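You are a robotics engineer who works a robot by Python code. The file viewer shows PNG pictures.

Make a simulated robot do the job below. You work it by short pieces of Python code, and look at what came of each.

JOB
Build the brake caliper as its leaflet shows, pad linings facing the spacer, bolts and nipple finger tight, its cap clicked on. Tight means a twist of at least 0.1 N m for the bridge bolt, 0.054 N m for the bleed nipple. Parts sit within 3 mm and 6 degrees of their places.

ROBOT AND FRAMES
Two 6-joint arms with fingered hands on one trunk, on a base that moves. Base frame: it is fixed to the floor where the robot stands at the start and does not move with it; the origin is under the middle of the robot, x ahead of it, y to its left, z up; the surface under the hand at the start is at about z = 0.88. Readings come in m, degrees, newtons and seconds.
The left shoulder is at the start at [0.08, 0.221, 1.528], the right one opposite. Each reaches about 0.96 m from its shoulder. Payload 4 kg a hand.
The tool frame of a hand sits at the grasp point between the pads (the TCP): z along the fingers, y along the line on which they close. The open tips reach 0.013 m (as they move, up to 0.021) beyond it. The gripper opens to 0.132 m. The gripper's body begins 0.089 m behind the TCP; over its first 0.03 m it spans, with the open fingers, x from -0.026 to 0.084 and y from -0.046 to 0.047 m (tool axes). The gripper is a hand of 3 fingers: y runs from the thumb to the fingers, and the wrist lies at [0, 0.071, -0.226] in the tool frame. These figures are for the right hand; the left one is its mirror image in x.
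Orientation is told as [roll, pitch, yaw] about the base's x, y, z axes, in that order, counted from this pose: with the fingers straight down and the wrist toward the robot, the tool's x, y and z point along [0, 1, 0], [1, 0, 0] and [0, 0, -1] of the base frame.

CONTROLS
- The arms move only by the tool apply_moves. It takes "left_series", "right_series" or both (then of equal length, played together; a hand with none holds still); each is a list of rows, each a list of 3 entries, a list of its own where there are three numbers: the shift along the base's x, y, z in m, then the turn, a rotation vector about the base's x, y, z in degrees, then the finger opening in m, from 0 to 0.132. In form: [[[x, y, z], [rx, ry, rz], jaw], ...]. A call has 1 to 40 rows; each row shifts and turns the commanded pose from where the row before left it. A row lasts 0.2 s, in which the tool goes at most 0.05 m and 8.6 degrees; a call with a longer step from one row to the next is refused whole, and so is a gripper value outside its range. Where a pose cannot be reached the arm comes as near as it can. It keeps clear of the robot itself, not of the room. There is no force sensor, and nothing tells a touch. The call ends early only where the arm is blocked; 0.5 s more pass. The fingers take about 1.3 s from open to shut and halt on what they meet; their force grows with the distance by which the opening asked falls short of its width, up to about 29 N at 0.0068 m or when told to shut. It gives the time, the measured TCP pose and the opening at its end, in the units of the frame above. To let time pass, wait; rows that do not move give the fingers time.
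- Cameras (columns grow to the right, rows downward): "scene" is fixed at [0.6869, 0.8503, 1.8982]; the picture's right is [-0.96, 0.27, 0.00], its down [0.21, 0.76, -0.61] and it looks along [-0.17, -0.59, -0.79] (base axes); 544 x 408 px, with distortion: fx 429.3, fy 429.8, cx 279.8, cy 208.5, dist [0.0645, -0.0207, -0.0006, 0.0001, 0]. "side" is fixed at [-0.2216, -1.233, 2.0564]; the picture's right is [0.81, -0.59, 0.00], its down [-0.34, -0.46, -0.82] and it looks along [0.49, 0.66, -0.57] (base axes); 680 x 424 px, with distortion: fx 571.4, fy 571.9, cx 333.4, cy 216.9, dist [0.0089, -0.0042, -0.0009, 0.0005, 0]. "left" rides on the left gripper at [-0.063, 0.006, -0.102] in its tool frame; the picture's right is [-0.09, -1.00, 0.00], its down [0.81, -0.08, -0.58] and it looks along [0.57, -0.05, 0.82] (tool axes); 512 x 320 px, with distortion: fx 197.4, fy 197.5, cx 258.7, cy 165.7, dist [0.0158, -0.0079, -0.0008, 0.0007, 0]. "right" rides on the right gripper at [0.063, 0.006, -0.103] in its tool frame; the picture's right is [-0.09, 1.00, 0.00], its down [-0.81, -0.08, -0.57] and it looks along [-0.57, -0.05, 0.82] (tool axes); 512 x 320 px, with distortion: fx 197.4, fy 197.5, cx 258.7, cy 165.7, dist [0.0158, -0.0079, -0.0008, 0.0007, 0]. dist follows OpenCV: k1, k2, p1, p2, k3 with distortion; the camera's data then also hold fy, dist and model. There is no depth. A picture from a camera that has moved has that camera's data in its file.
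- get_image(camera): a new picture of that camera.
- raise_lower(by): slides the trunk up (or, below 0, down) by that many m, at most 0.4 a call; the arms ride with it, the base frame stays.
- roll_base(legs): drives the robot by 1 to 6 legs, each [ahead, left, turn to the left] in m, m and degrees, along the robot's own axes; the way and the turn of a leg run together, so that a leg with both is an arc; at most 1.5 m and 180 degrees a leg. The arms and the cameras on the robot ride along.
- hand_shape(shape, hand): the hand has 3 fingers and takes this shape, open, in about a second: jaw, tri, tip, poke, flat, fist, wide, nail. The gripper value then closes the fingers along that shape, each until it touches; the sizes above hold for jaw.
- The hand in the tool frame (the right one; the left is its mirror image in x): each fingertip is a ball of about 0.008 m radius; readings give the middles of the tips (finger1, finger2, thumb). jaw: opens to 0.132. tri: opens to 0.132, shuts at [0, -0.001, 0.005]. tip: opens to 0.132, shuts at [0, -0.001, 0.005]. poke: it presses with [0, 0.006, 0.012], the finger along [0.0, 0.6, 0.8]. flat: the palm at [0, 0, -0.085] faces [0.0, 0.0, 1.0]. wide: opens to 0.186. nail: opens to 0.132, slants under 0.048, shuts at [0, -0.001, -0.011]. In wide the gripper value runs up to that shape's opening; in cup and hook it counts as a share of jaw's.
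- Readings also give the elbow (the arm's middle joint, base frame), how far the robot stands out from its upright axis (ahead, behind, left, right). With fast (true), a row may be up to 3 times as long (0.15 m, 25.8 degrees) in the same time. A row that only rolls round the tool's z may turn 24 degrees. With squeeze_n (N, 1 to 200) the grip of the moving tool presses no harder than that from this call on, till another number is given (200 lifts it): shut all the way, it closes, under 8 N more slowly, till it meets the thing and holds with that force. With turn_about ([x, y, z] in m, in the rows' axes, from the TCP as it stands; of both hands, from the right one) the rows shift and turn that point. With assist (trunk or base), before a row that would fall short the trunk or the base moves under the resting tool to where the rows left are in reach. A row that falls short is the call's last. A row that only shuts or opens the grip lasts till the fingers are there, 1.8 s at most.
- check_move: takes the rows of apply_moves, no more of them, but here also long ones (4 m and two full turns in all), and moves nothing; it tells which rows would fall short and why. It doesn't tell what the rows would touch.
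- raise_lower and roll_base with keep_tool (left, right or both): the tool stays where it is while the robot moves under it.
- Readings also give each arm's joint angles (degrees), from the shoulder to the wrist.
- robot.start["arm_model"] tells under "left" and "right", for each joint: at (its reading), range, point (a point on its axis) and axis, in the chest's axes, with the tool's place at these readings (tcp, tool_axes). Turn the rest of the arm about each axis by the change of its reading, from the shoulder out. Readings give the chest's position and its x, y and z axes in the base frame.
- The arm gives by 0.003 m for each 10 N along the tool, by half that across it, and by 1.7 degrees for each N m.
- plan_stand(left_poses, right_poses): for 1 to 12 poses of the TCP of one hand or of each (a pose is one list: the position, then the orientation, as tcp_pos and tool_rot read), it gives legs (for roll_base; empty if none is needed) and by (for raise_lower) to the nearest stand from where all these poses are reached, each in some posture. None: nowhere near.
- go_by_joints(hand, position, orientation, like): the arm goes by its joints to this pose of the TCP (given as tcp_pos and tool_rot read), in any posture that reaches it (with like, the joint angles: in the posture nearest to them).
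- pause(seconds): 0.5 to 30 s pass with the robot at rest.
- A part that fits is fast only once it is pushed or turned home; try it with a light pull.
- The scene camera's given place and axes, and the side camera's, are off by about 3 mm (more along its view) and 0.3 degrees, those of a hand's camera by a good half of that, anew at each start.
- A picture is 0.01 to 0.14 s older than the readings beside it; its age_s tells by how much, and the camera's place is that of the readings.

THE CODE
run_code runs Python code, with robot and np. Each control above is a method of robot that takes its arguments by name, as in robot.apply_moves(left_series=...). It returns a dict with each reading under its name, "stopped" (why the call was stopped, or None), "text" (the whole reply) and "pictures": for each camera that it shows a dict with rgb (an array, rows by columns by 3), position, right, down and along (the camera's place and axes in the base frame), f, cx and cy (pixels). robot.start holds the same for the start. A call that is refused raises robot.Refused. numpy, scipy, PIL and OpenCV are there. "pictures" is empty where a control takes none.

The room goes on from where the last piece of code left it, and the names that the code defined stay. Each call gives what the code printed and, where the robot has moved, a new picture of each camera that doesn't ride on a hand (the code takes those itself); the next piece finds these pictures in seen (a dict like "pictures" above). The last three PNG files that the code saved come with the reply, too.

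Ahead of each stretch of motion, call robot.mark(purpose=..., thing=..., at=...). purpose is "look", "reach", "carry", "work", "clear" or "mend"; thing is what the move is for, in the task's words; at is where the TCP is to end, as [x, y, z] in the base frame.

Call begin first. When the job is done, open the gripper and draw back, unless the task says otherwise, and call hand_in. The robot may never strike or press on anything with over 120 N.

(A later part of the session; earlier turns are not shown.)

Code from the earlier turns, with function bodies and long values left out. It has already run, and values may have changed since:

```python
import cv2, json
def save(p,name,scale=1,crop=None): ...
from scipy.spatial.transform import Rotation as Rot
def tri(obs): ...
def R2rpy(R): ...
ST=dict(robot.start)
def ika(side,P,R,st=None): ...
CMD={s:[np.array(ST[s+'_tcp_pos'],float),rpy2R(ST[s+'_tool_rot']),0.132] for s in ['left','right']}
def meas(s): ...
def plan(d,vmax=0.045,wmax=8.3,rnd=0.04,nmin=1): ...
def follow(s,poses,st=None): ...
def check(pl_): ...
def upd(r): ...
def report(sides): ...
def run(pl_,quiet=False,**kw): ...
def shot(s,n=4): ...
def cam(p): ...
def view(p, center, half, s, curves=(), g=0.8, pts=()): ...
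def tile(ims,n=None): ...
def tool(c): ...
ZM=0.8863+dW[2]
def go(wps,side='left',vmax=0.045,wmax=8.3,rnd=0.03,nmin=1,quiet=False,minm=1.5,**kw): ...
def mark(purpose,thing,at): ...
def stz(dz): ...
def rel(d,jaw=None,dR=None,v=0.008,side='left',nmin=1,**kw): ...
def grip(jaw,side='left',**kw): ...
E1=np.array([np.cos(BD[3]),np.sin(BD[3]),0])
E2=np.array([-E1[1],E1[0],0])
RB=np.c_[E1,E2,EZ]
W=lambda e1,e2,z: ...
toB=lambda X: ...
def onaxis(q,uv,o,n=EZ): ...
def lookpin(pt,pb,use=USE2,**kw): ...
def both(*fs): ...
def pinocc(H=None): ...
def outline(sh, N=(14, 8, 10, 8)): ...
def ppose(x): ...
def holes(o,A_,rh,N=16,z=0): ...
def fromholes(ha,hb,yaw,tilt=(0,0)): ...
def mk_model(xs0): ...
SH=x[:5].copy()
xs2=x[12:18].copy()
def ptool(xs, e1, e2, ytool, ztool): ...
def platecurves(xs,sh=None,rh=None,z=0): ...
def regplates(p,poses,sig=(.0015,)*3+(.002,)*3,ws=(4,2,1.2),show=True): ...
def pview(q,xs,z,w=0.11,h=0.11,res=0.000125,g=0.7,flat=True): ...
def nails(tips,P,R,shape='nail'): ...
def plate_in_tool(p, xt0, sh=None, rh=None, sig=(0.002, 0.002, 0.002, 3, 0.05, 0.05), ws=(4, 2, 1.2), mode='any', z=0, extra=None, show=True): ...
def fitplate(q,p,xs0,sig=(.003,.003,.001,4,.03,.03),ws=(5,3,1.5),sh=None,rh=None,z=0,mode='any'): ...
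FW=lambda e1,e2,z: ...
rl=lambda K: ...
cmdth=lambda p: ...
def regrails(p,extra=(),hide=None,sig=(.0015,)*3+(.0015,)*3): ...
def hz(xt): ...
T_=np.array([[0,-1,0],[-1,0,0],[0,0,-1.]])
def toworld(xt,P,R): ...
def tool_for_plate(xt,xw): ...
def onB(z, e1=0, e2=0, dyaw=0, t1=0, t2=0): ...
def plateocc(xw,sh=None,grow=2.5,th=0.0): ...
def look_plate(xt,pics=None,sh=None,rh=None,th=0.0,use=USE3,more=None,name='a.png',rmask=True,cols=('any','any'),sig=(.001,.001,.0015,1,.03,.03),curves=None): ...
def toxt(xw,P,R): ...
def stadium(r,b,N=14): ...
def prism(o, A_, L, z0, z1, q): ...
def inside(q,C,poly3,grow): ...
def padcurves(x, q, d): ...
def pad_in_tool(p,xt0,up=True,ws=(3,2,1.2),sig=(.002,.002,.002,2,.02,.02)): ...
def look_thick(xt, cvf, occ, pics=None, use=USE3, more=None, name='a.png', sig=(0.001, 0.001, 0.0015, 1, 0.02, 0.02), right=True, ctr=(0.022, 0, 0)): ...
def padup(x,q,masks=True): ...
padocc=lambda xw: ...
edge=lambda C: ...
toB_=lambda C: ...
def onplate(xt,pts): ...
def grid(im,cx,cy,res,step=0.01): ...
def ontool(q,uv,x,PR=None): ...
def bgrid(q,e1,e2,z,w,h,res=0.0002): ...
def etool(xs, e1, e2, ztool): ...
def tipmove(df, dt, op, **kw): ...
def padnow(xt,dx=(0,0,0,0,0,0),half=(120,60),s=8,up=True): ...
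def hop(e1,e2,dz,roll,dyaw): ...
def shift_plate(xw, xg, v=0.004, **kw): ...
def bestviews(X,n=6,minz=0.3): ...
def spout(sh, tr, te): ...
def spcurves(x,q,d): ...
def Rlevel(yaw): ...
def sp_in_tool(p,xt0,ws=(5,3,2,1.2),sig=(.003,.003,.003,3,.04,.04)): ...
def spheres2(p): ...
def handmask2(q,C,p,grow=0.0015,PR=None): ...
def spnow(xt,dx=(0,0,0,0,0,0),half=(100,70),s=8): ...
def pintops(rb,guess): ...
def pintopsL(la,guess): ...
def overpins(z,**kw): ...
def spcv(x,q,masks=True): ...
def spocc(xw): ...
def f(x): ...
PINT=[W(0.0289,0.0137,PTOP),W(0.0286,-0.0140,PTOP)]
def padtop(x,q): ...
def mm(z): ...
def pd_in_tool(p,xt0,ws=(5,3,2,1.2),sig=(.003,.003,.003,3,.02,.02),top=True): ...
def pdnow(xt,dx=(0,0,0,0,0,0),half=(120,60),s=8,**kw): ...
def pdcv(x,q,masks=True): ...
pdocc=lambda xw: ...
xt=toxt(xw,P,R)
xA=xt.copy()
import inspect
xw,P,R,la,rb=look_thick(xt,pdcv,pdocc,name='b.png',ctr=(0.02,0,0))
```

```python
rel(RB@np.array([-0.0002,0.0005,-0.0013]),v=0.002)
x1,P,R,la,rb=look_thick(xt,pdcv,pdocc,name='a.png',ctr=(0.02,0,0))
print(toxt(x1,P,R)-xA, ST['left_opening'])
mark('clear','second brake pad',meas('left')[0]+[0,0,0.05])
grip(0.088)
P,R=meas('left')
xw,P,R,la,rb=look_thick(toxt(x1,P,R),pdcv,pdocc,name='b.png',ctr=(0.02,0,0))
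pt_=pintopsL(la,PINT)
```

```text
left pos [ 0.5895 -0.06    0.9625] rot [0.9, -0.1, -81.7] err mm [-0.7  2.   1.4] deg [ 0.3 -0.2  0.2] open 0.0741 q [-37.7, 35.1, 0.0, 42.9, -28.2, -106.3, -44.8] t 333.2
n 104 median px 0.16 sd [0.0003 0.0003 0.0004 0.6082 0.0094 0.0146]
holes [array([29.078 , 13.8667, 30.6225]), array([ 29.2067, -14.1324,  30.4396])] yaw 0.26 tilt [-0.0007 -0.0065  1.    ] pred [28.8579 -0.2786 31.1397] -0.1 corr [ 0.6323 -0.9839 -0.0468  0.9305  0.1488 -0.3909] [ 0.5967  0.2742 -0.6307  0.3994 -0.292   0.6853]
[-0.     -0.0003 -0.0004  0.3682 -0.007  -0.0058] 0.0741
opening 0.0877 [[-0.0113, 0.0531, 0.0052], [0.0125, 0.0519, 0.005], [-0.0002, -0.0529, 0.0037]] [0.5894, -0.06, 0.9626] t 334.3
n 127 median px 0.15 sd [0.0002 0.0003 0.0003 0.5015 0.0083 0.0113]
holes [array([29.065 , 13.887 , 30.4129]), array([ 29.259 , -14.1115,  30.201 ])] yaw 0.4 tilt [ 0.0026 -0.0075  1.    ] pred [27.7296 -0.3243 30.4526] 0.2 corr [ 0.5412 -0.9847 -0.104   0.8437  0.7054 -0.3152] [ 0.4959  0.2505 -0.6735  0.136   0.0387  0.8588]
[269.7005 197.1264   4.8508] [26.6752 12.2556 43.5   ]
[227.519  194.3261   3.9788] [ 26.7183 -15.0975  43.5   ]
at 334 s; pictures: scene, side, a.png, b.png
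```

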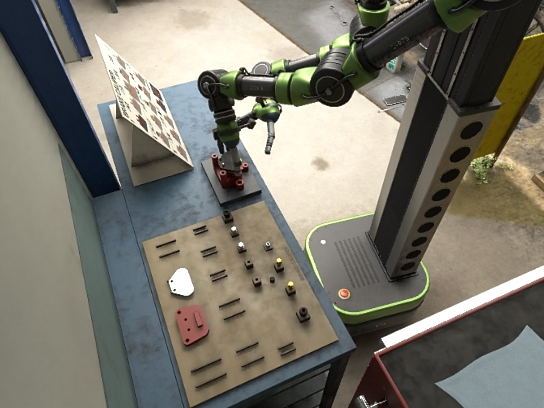

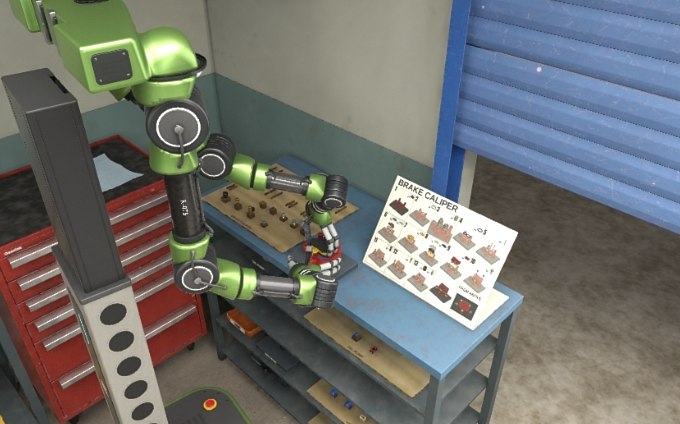

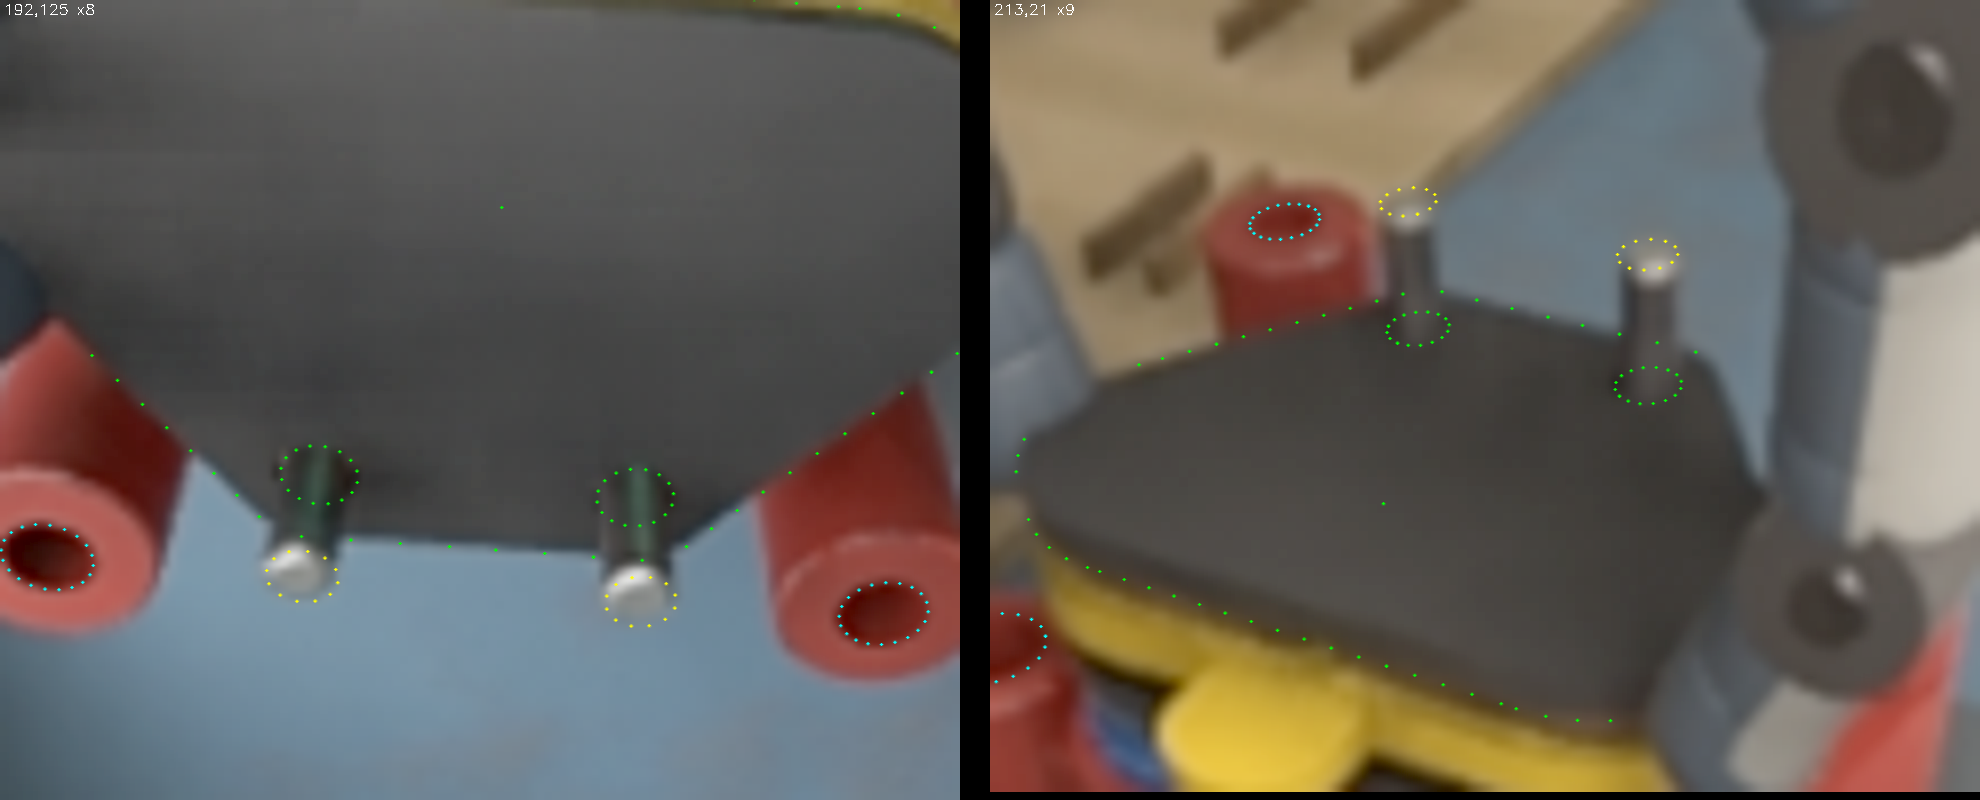

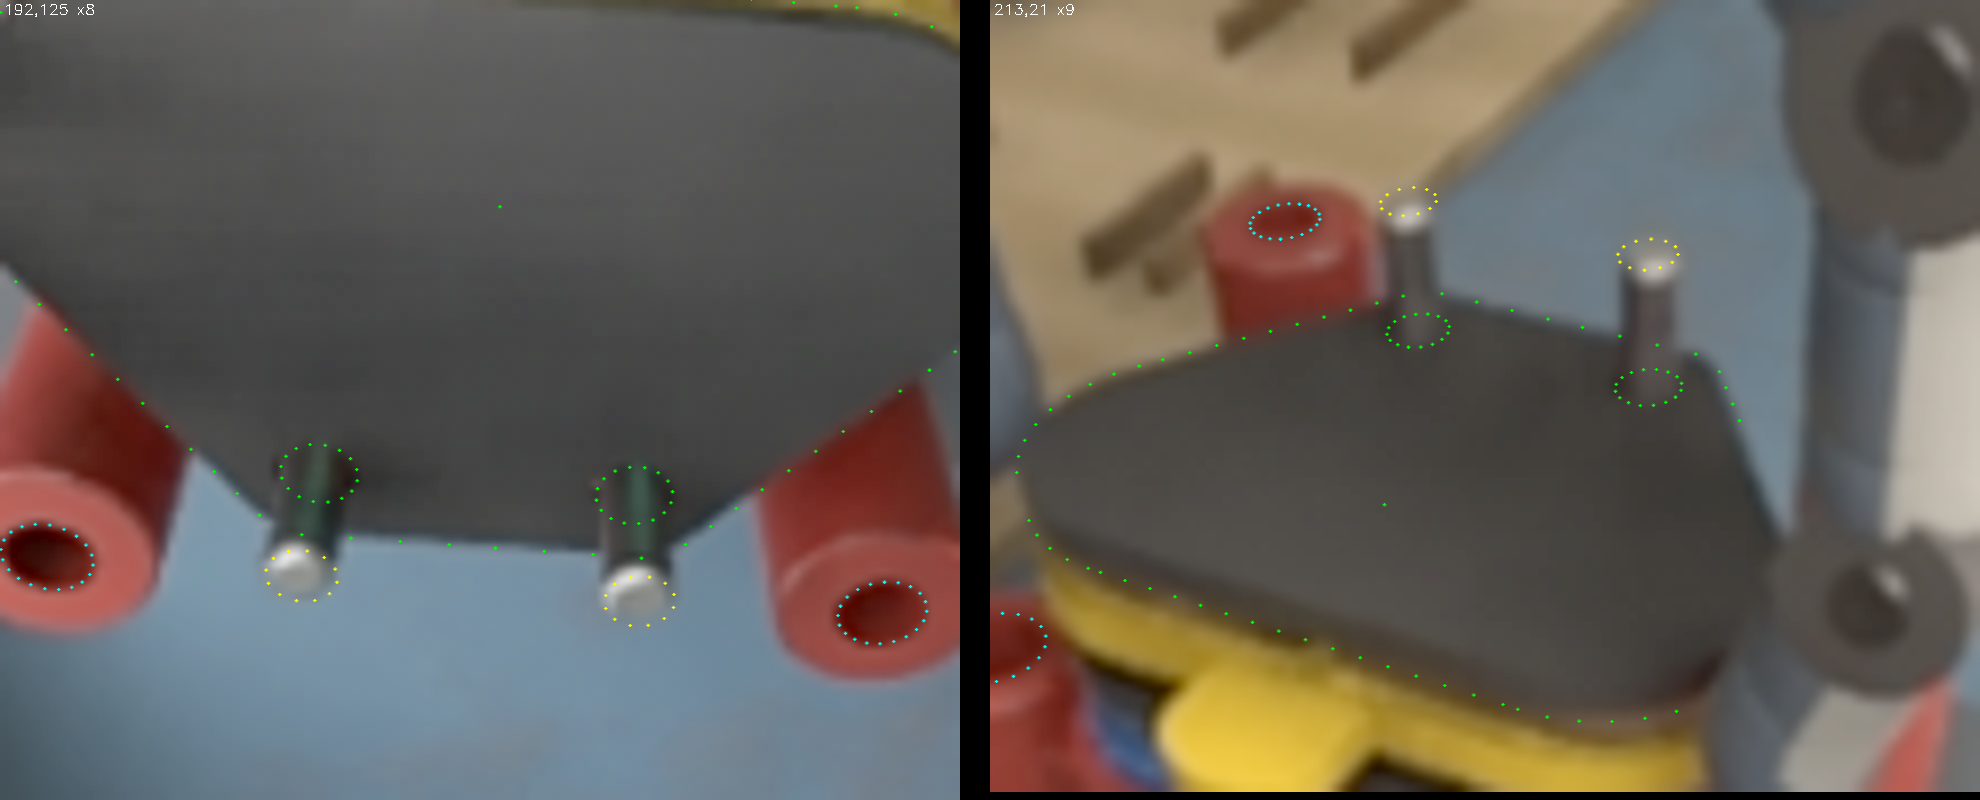

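```python
XP2=xw.copy(); laP2,rbP2=la,rb
```

```text
at 334 s; pictures: none, as the robot has not moved
```

```python
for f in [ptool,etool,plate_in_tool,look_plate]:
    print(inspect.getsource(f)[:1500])
for q1,q2 in [((229.1-.5,196.2-.5),(259.6-.5,44.8-.5)),((271.6-.5,199.1-.5),(286.7-.5,50.8-.5)),((229.1-.5,196.2-.5),(286.7-.5,50.8-.5)),((271.6-.5,199.1-.5),(259.6-.5,44.8-.5))]:
    X,e=tri([(laP2,q1),(rbP2,q2)]); print(toB(X)*1e3,e)
print(ST['chest position'],xs2,SH)
```

```text
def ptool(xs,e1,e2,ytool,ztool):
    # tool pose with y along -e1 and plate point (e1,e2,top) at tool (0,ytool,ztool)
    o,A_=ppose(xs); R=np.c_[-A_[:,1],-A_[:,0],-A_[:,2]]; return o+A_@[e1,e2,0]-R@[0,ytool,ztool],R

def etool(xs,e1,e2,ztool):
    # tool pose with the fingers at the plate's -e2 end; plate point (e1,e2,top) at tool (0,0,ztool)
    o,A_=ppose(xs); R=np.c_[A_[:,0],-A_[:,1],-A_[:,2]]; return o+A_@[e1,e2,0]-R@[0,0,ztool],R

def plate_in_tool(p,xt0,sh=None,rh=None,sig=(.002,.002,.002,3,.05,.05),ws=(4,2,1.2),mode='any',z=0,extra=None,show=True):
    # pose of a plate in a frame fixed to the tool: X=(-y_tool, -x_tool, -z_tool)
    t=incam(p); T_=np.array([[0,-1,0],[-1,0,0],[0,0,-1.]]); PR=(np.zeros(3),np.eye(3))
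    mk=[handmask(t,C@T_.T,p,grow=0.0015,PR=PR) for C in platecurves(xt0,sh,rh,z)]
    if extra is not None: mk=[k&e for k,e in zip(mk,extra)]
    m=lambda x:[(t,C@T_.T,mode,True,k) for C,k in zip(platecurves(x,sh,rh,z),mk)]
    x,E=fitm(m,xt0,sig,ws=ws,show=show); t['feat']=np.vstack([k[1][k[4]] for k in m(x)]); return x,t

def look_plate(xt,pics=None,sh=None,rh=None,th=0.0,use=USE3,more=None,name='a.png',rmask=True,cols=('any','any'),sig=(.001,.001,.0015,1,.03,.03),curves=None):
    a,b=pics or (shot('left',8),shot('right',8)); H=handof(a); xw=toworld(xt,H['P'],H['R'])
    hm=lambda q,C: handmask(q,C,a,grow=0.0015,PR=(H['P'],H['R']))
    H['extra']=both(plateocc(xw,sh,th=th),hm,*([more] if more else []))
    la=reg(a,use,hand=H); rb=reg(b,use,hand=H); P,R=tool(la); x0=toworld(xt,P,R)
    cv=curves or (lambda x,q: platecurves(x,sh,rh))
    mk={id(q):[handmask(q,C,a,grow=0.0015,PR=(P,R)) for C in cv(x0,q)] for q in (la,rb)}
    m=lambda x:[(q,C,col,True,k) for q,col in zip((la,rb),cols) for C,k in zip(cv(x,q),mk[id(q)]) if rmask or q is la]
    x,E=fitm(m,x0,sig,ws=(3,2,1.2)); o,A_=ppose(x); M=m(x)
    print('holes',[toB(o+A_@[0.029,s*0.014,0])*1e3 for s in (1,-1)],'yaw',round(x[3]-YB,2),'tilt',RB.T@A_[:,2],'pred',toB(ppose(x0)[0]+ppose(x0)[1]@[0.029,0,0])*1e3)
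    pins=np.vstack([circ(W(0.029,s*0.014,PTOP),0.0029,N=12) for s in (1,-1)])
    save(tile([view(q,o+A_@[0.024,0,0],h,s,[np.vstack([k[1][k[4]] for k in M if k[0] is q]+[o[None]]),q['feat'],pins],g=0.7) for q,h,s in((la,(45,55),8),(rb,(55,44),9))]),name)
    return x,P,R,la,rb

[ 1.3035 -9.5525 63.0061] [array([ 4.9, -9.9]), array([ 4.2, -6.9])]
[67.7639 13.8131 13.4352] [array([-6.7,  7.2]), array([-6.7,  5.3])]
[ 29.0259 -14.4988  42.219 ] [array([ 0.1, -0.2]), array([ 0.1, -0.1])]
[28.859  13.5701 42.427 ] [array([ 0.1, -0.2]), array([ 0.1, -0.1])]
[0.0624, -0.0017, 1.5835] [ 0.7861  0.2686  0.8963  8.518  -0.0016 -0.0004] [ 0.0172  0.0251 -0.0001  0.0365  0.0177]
at 334 s; pictures: none, as the robot has not moved
```

```python
PTOP=0.0425; PINT=[W(0.0289,0.0136,PTOP),W(0.0290,-0.0145,PTOP)]
def mg(P,R,dz):
    s=[x for x in ika('left',P,R,stz(dz)) if x[1][3]>12 and abs(x[1][4])<100]
    return (round(s[0][0],1),s[0][1].round().astype(int).tolist()) if s else None
for dz in (0,-0.05,-0.1,-0.15,-0.2):
    print('dz',dz)
    print(' pick short',mg(*ptool(xs2,0.0095,0,0,0.005),dz),' pick end',mg(*etool(xs2,0.003,0,0.005),dz))
    print(' place short',mg(*ptool(onB(0.033),0.0095,0,0,0.005),dz),' place end',mg(*etool(onB(0.033),0.003,0,0.005),dz),mg(*etool(onB(0.07),0.003,0,0.005),dz))
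    for yaw in (-171.5,-150,-81.5):
        print(' bridge',yaw,mg(np.array([0.775,0.388,0.905]),Rlevel(yaw),dz))
print(bestviews(xs2[:3])); print(bestviews([0.78,0.39,0.9]))
```

```text
dz 0
 pick short None  pick end None
 place short (np.float64(45.1), [-37, 17, 0, 73, -31, -62, -127])  place end (np.float64(9.1), [-37, 37, 0, 40, -28, -106, -45]) (np.float64(1.7), [-37, 34, 0, 51, -29, -113, -50])
 bridge -171.5 None
 bridge -150 None
 bridge -81.5 None
dz -0.05
 pick short (np.float64(0.5), [4, 43, 0, 25, -6, -29, -172])  pick end None
 place short (np.float64(40.4), [-37, 16, 0, 82, -29, -70, -132])  place end (np.float64(-0.5), [-37, 34, 0, 54, -30, -116, -51]) (np.float64(-6.2), [-37, 33, 0, 62, -32, -121, -55])
 bridge -171.5 (np.float64(5.7), [16, 42, 0, 27, 9, -30, 166])
 bridge -150 (np.float64(22.7), [13, 44, 0, 25, -20, -32, -149])
 bridge -81.5 None
dz -0.1
 pick short (np.float64(-1.6), [4, 37, 0, 46, -4, -43, -174])  pick end None
 place short (np.float64(36.4), [-37, 17, 0, 89, -28, -77, -136])  place end (np.float64(-8.1), [-37, 33, 0, 64, -32, -123, -56]) (np.float64(-13.0), [-37, 33, 0, 69, -35, -128, -60])
 bridge -171.5 (np.float64(2.5), [16, 36, 0, 47, 7, -44, 170])
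 bridge -150 (np.float64(15.6), [13, 37, 0, 46, -15, -46, -156])
 bridge -81.5 None
dz -0.15
 pick short (np.float64(-2.5), [4, 35, 0, 58, -3, -53, -174])  pick end None
 place short (np.float64(31.3), [-37, 19, 0, 95, -27, -84, -139])  place end (np.float64(-14.6), [-37, 34, 0, 71, -36, -130, -62]) (np.float64(-18.9), [-37, 35, 0, 75, -39, -134, -66])
 bridge -171.5 (np.float64(1.1), [16, 35, 0, 58, 6, -54, 171])
 bridge -150 (np.float64(12.6), [13, 35, 0, 58, -13, -55, -159])
 bridge -81.5 None
dz -0.2
 pick short (np.float64(-3.1), [4, 35, 0, 66, -3, -61, -175])  pick end (np.float64(21.9), [-2, 53, 0, 32, -39, -93, -79])
 place short (np.float64(24.6), [-37, 21, 0, 100, -27, -90, -143])  place end (np.float64(-20.3), [-37, 36, 0, 76, -40, -135, -68]) (np.float64(-24.1), [-37, 37, 0, 79, -43, -139, -73])
 bridge -171.5 (np.float64(0.1), [16, 35, 0, 66, 5, -62, 172])
 bridge -150 (np.float64(10.5), [13, 35, 0, 66, -12, -63, -161])
 bridge -81.5 (np.float64(26.3), [9, 51, 0, 38, -40, -89, -89])
[(np.float64(0.18333939899263083), 133, array([478., 163.])), (np.float64(0.18340594776748115), 132, array([478., 163.])), (np.float64(0.20593333559680313), 127, array([441., 133.])), (np.float64(0.2095767297711544), 234, array([247., 229.])), (np.float64(0.21197612228655077), 138, array([476., 185.])), (np.float64(0.2120781566987785), 139, array([475., 185.]))]
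[(np.float64(0.14906127154895146), 27, array([110., 242.])), (np.float64(0.15046954245684507), 26, array([111., 237.])), (np.float64(0.15671045234039385), 25, array([126., 223.])), (np.float64(0.16248622664394868), 28, array([127., 216.])), (np.float64(0.16248622664394868), 29, array([127., 216.])), (np.float64(0.1665594336388896), 72, array([138., 224.]))]
at 334 s; pictures: none, as the robot has not moved
```

```python
P0,R0_,j0=CMD['left']
xs2p=xs2.copy(); xs2p[3]=11.3; xs2p[4:]=0
Pp,Rp=ptool(xs2p,0.0095,0,0,0.005)
print(Pp,R2rpy(Rp), mg(Pp,Rp,-0.07), mg(Pp+[0,0,0.03],Rp,-0.07), mg(Pp+[0,0,0.10],Rp,0))
wps=[(P0+[0,0,0.03],Rot.from_euler('z',-3,degrees=True).as_matrix()@R0_,0.088,0.02),(P0+[0.0,0.01,0.058],Rlevel(-95),0.088),(Pp+[0,0,0.105],Rp,0.072)]
pp=plan({'left':wps},rnd=0.02); check(pp)
w,Q=follow('left',pp['left']); print([q.round() for q in Q])
```

```text
[0.7954 0.2705 0.9013] [   0.     0.  -168.7] (np.float64(4.3), [4, 39, 0, 36, -8, -36, -168]) (np.float64(2.8), [4, 37, 0, 46, -7, -43, -169]) (np.float64(2.8), [4, 37, 0, 46, -7, -43, -169])
left 15 rows, margin 2.6 [   4.   36.    0.   48.   -7.  -44. -169.]
every row is in reach
left fingertips at the last pose, as now bent (base frame): [[0.74, 0.273, 1.003], [0.745, 0.249, 1.003], [0.846, 0.282, 1.003]]
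[array([ -37.,   35.,    0.,   43.,  -28., -106.,  -46.]), array([ -37.,   34.,    0.,   48.,  -30., -109.,  -50.]), array([ -37.,   31.,    0.,   57.,  -33., -111.,  -59.]), array([ -36.,   29.,    0.,   63.,  -37., -108.,  -69.]), array([ -32.,   27.,    0.,   66.,  -39., -103.,  -78.]), array([-29.,  26.,   0.,  67., -40., -96., -87.]), array([-25.,  25.,   0.,  69., -40., -90., -95.]), array([ -21.,   24.,    0.,   69.,  -38.,  -83., -104.]), array([ -17.,   24.,    0.,   69.,  -36.,  -76., -113.]), array([ -13.,   25.,    0.,   67.,  -33.,  -69., -122.]), array([  -8.,   26.,    0.,   65.,  -28.,  -62., -132.]), array([  -4.,   29.,    0.,   61.,  -23.,  -56., -143.]), array([  -0.,   32.,    0.,   56.,  -16.,  -50., -155.]), array([   3.,   35.,    0.,   51.,  -10.,  -46., -165.]), array([   4.,   36.,    0.,   48.,   -7.,  -44., -169.])]
at 334 s; pictures: scene, side
```

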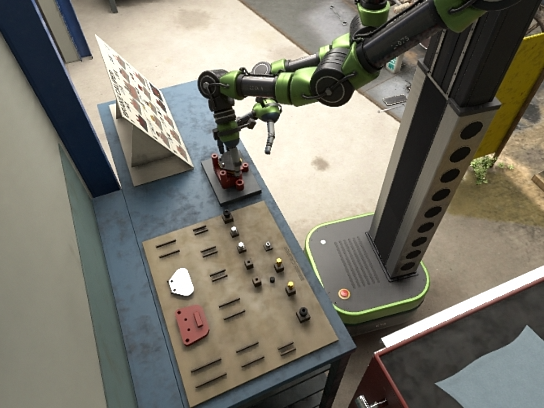

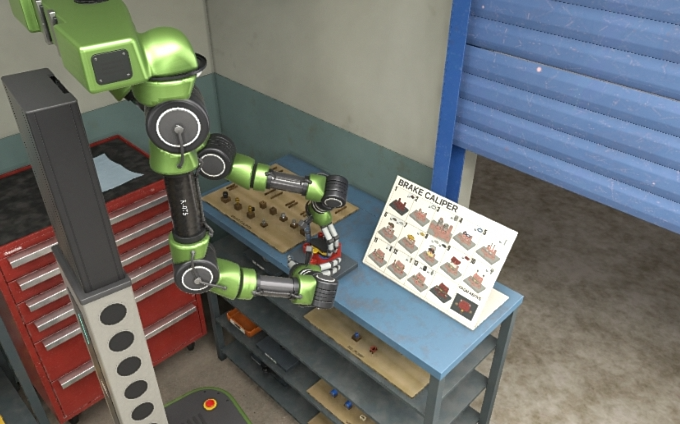

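```python
mark('reach','second shim',Pp)
run(pp)
a_hi=shot('left',6)
z0=ST['chest position'][2]; Pm0=meas('left')[0]
r=robot.raise_lower(by=-0.07,keep_tool='right'); upd(r); print(r['stopped'],ST['chest position'],ST['left_tcp_pos'],ST['left_tool_rot'],ST['right_tcp_pos'],ST['right_tool_rot'],ST['time'])
CMD['left'][0]=CMD['left'][0]+[0,0,ST['chest position'][2]-z0]; report(['left'])
a=shot('left',8); q=cam(a)
x,F=fitplate(q,a,xs2,sig=(.003,.003,.0007,3,.01,.01)); print(x,xs2)
save(tile([view(q,x[:3]+[0.01,0,0],(80,70),6,[F],g=0.8),cv2.resize(a_hi['rgb'],None,fx=2,fy=2,interpolation=cv2.INTER_CUBIC)]),'a.png')
save(cv2.resize(a['rgb'],None,fx=3,fy=3,interpolation=cv2.INTER_CUBIC),'b.png')
```

```text
left pos [0.793  0.271  1.0088] rot [0.3, -0.1, -168.6] err mm [-2.4  0.5  2.5] deg [-0.3  0.   0.1] open 0.0713 q [3.7, 34.7, 0.0, 51.5, -6.5, -46.6, -169.3] t 338.6
None [0.0626, -0.0002, 1.5135] [0.7946, 0.2701, 0.939] [0.3, -0.1, -168.6] [0.5206, -0.1232, 0.9679] [69.5, 0.0, -47.2] 340.4
left pos [0.7946 0.2701 0.939 ] rot [0.3, -0.1, -168.6] err mm [-0.8 -0.4  2. ] deg [-0.3  0.   0.1] open 0.0713 q [3.7, 34.8, 0.0, 51.4, -6.5, -46.6, -169.3] t 340.4
n 104 median px 0.08 sd [0.0001 0.0002 0.0006 0.2758 0.0153 0.0106]
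[0.7862 0.2704 0.8964 8.5341 0.0026 0.0014] [ 0.7861  0.2686  0.8963  8.518  -0.0016 -0.0004]
at 340 s; pictures: scene, side, b.png
```

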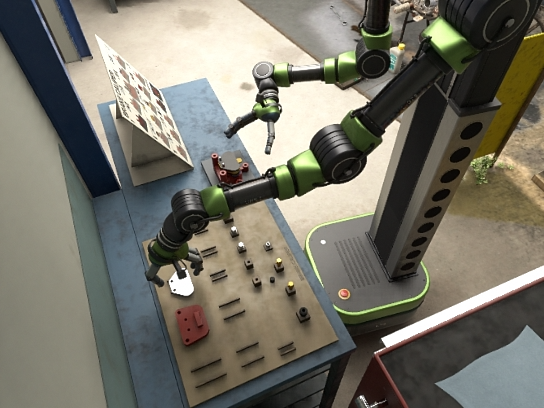

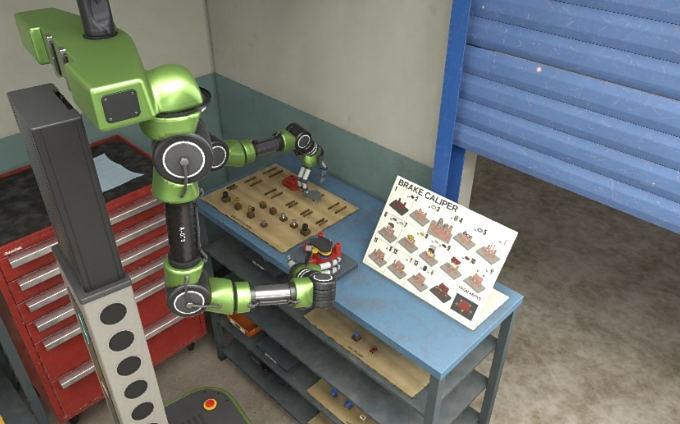

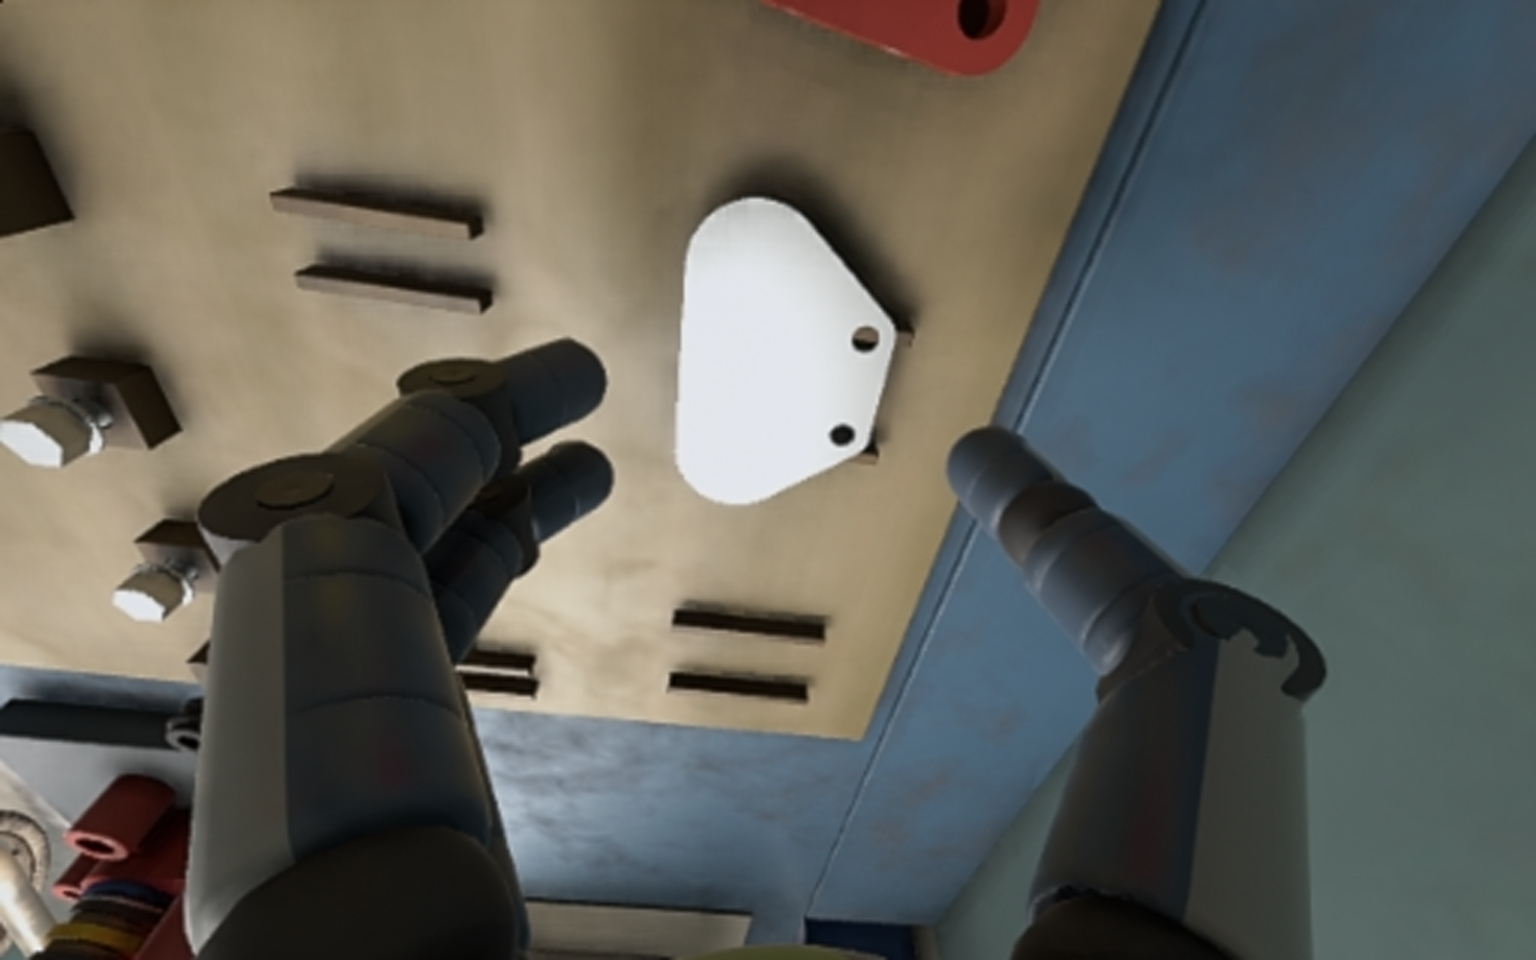

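```python
xs2=x.copy(); xs2[4:]=0
xs2p=xs2.copy(); xs2p[3]=10.3
Pp,Rp=ptool(xs2p,0.0095,0,0,0.0055)
Pc=Pp+[0.001,0.0003,-0.002]
go([(Pc+[0,0,0.008],Rp,0.068,0.015),(Pc,Rp,0.068,0.005)],rnd=0.002,minm=0.5)
a=shot('left',8); q=cam(a)
x,F=fitplate(q,a,xs2,sig=(.003,.003,.001,3,.01,.01)); print(x,xs2)
P,R=tool(q); print('shim in tool',toxt(x,P,R),'tips',ST['left_fingertips'])
tp=meas('left')[0]+np.array(ST['left_fingertips'])@meas('left')[1].T; print('tips world',tp,(tp[:,2]-ZM)*1e3)
save(view(q,x[:3]+[0.01,0,0],(120,90),7,[F],g=0.8),'a.png')
```

```text
left pos [0.7955 0.2739 0.9011] rot [0.3, -0.3, -169.4] err mm [-1.1  1.5  1.2] deg [-0.3  0.2  0.3] open 0.0675 q [4.0, 38.2, 0.0, 39.0, -6.5, -37.7, -169.6] t 341.7
n 104 median px 0.08 sd [0.0001 0.0002 0.0004 0.2417 0.0109 0.0074]
[0.7859 0.2679 0.8971 8.6138 0.0039 0.0026] [0.7862 0.2704 0.8964 8.5341 0.     0.    ]
shim in tool [-0.0111 -0.0032 -0.0059 -1.972  -0.0007 -0.0029] tips [[-0.0119, 0.0416, 0.0049], [0.0121, 0.0421, 0.0051], [-0.0004, -0.0441, 0.0047]]
tips world [[0.7524 0.2779 0.8964]
 [0.7563 0.2542 0.8963]
 [0.8388 0.2824 0.8962]] [8.9955 8.9238 8.807 ]
at 342 s; pictures: scene, side, a.png
```

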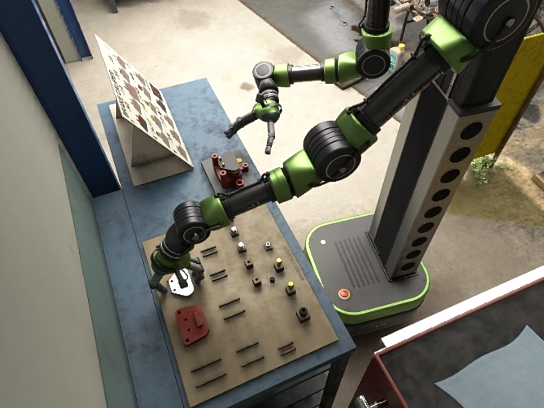

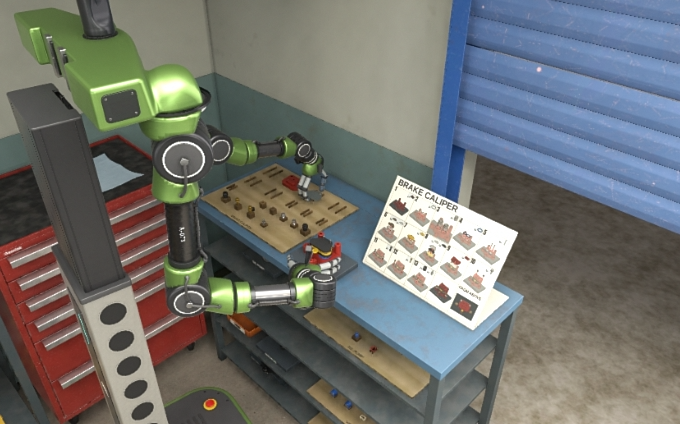

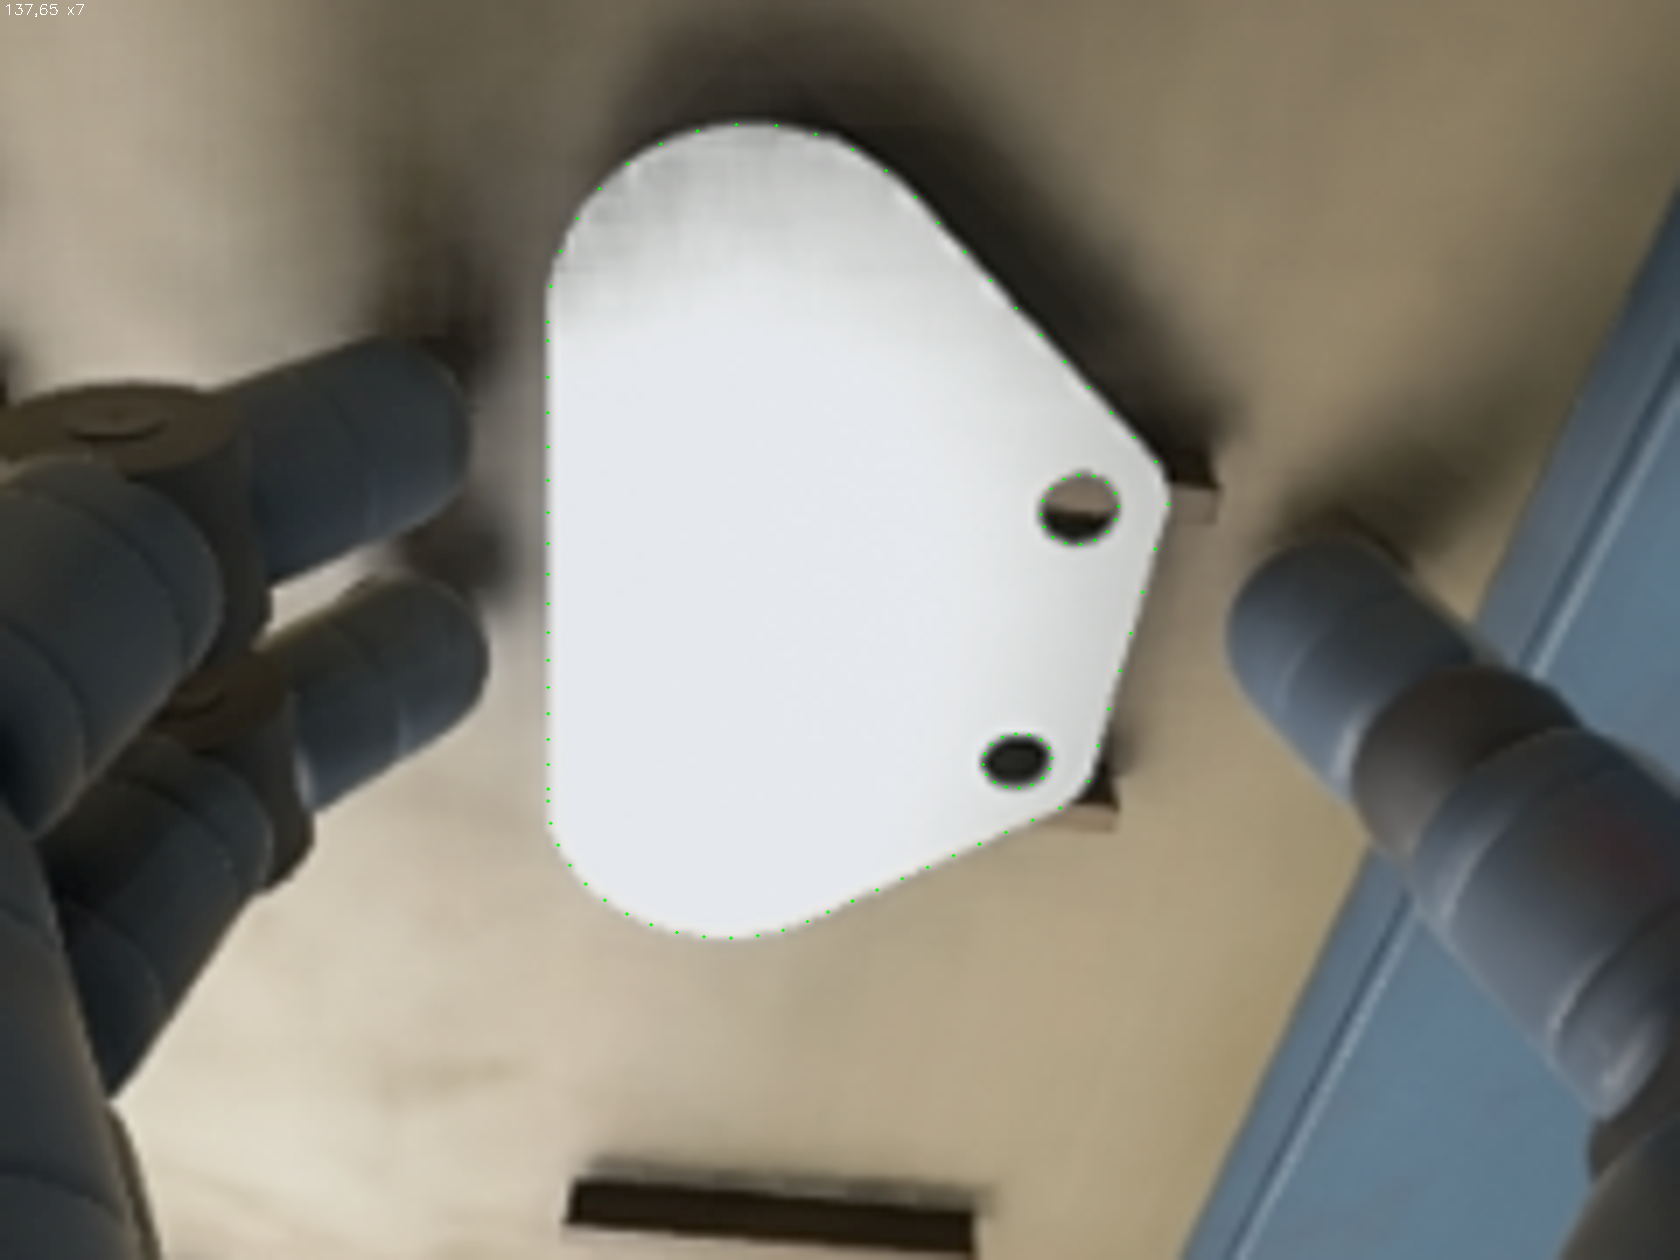

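```python
rel(-0.0036*E2+0.0*E1+[0,0,-0.0008],v=0.004)
a=shot('left',8); xt,t=plate_in_tool(a,np.array([-0.0111,0.0,-0.0052,-2,0,0]),sig=(.002,.003,.001,2,.01,.01)); print(xt,ST['left_fingertips'])
```

```text
left pos [0.7963 0.2709 0.9024] rot [0.2, -0.3, -169.5] err mm [-0.8  2.1  3.3] deg [-0.3  0.3  0.2] open 0.0675 q [3.7, 38.5, 0.0, 38.4, -6.9, -37.5, -169.1] t 342.2
n 104 median px 0.08 sd [0.0001 0.0001 0.0004 0.2276 0.01   0.008 ]
[-0.011  -0.0008 -0.0056 -1.9528  0.0011 -0.0018] [[-0.0119, 0.0416, 0.0049], [0.0121, 0.0421, 0.0051], [-0.0004, -0.0441, 0.0047]]
at 342 s; pictures: scene, side
```

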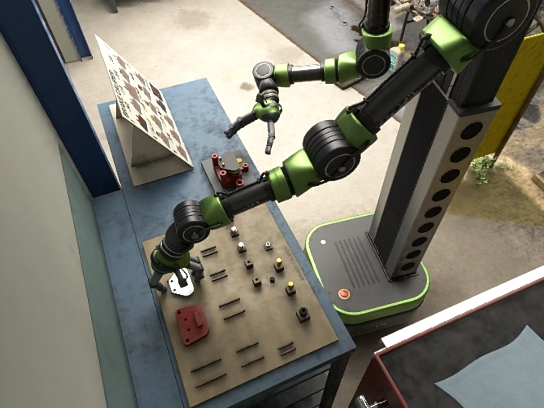

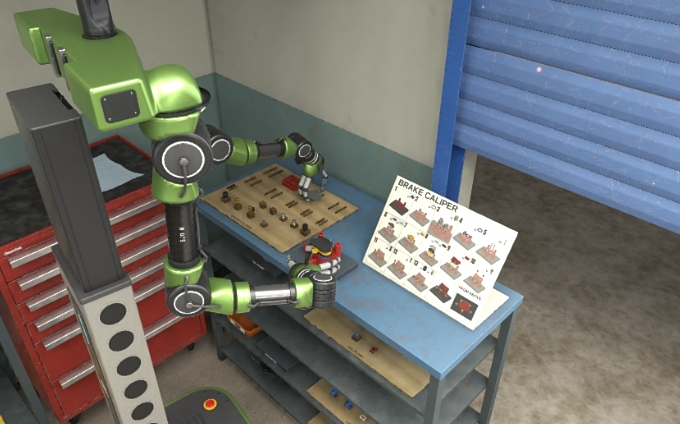

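```python
grip(0.0,squeeze_n=4)
a=shot('left',8); xt,t=plate_in_tool(a,np.array([-0.0105,-0.0008,-0.0056,-0.5,0,0]),sig=(.002,.002,.001,2,.02,.02)); print(xt)
o,A_=ppose(xt); print('front z',(o+A_@[-0.0175,0,0])[2]*1e3,'back z',(o+A_@[0.0365,0,0])[2]*1e3)
save(view(t,T_@(o+A_@[0.01,0,0]),(120,90),7,[t['feat']],g=0.8),'a.png')
```

```text
opening 0.0546 [[-0.0121, 0.0345, 0.0049], [0.012, 0.0352, 0.0056], [0.0004, -0.0362, 0.0037]] [0.7972, 0.2696, 0.9023] t 343.1
n 95 median px 0.08 sd [0.0001 0.0002 0.0004 0.2452 0.0118 0.0095]
[-0.0109  0.001  -0.0056 -1.6729  0.0052 -0.0064]
front z -5.512011241383776 back z -5.803120835129026
at 343 s; pictures: scene, side, a.png
```

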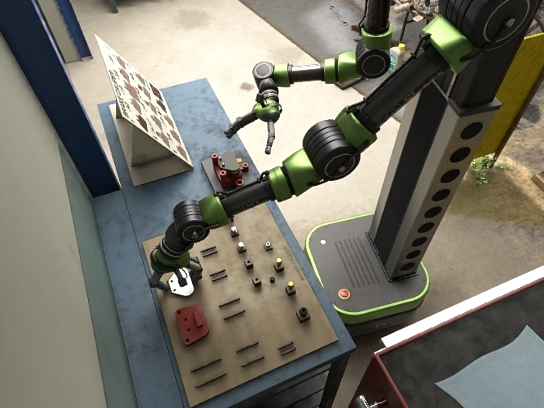

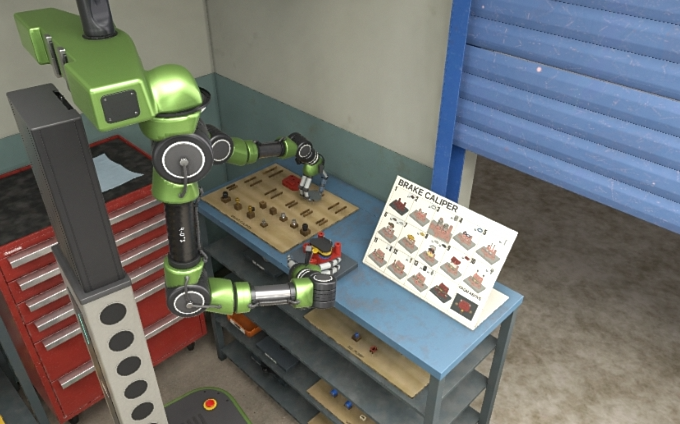

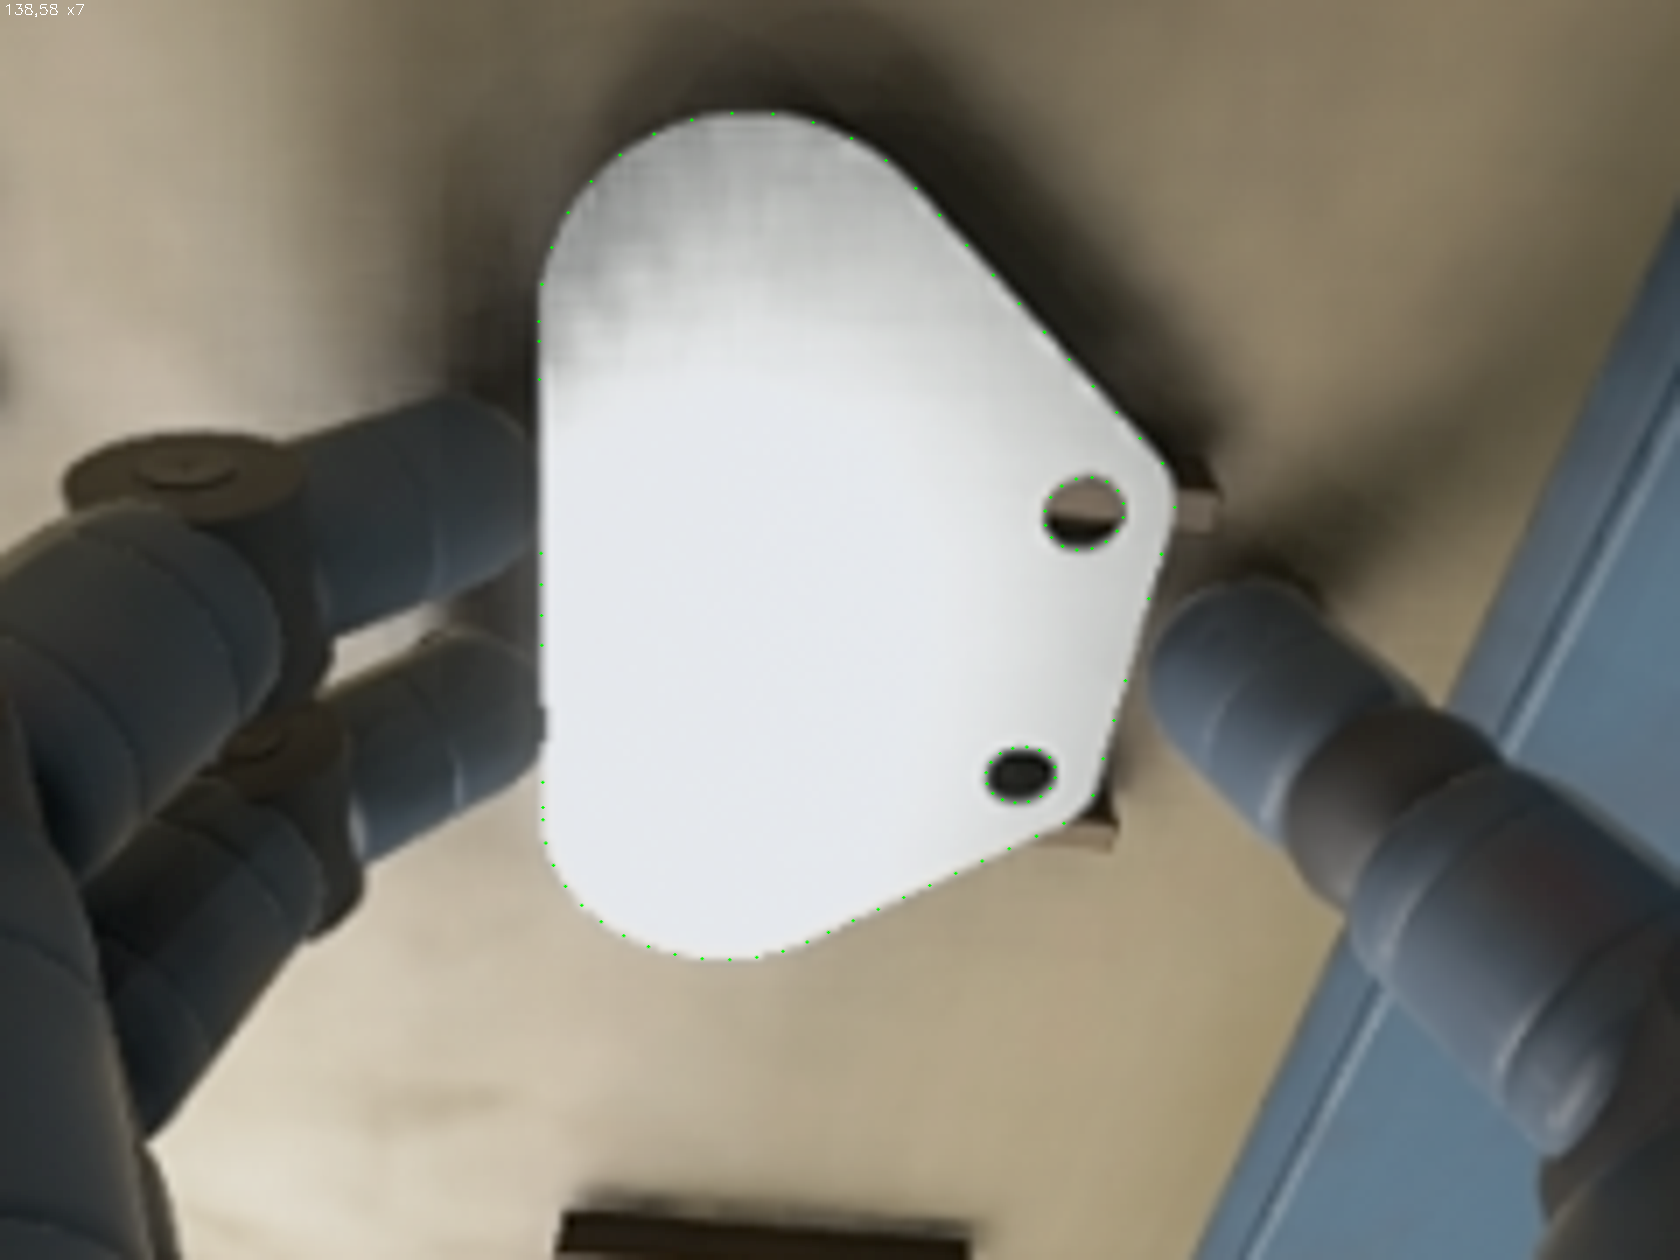

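```python
mark('carry','second shim',ptool(onB(0.032),0.0105,0,0,0.0056)[0])
rel([0,0,0.0012],v=0.001,squeeze_n=5)
def shimnow(xt0,sig=(.002,.002,.002,2,.06,.06),name='a.png'):
    a=shot('left',8); x,t=plate_in_tool(a,xt0,sig=sig,ws=(5,3,2,1.2)); o,A_=ppose(x)
    print(x,'front z %.1f back z %.1f'%((o+A_@[-0.0175,0,0])[2]*1e3,(o+A_@[0.0365,0,0])[2]*1e3),ST['left_opening'],ST['left_fingertips'])
    save(view(t,T_@(o+A_@[0.01,0,0]),(120,90),6,[t['feat']],g=0.8),name); return x
xt=shimnow(xt)
```

```text
left pos [0.7973 0.2698 0.9025] rot [0.3, -0.2, -169.4] err mm [0.2 1.  2.2] deg [-0.3  0.1  0.3] open 0.0489 q [3.6, 38.3, 0.0, 38.9, -6.9, -37.7, -169.0] t 343.9
n 89 median px 0.10 sd [0.0001 0.0002 0.0005 0.2549 0.0126 0.0103]
[-0.0098  0.001  -0.0059 -1.0518  0.0067 -0.0053] front z -5.8 back z -6.1 0.0489 [[-0.0122, 0.0332, 0.0047], [0.0119, 0.0334, 0.0045], [0.0, -0.0328, 0.0044]]
at 344 s; pictures: scene, side, a.png
```

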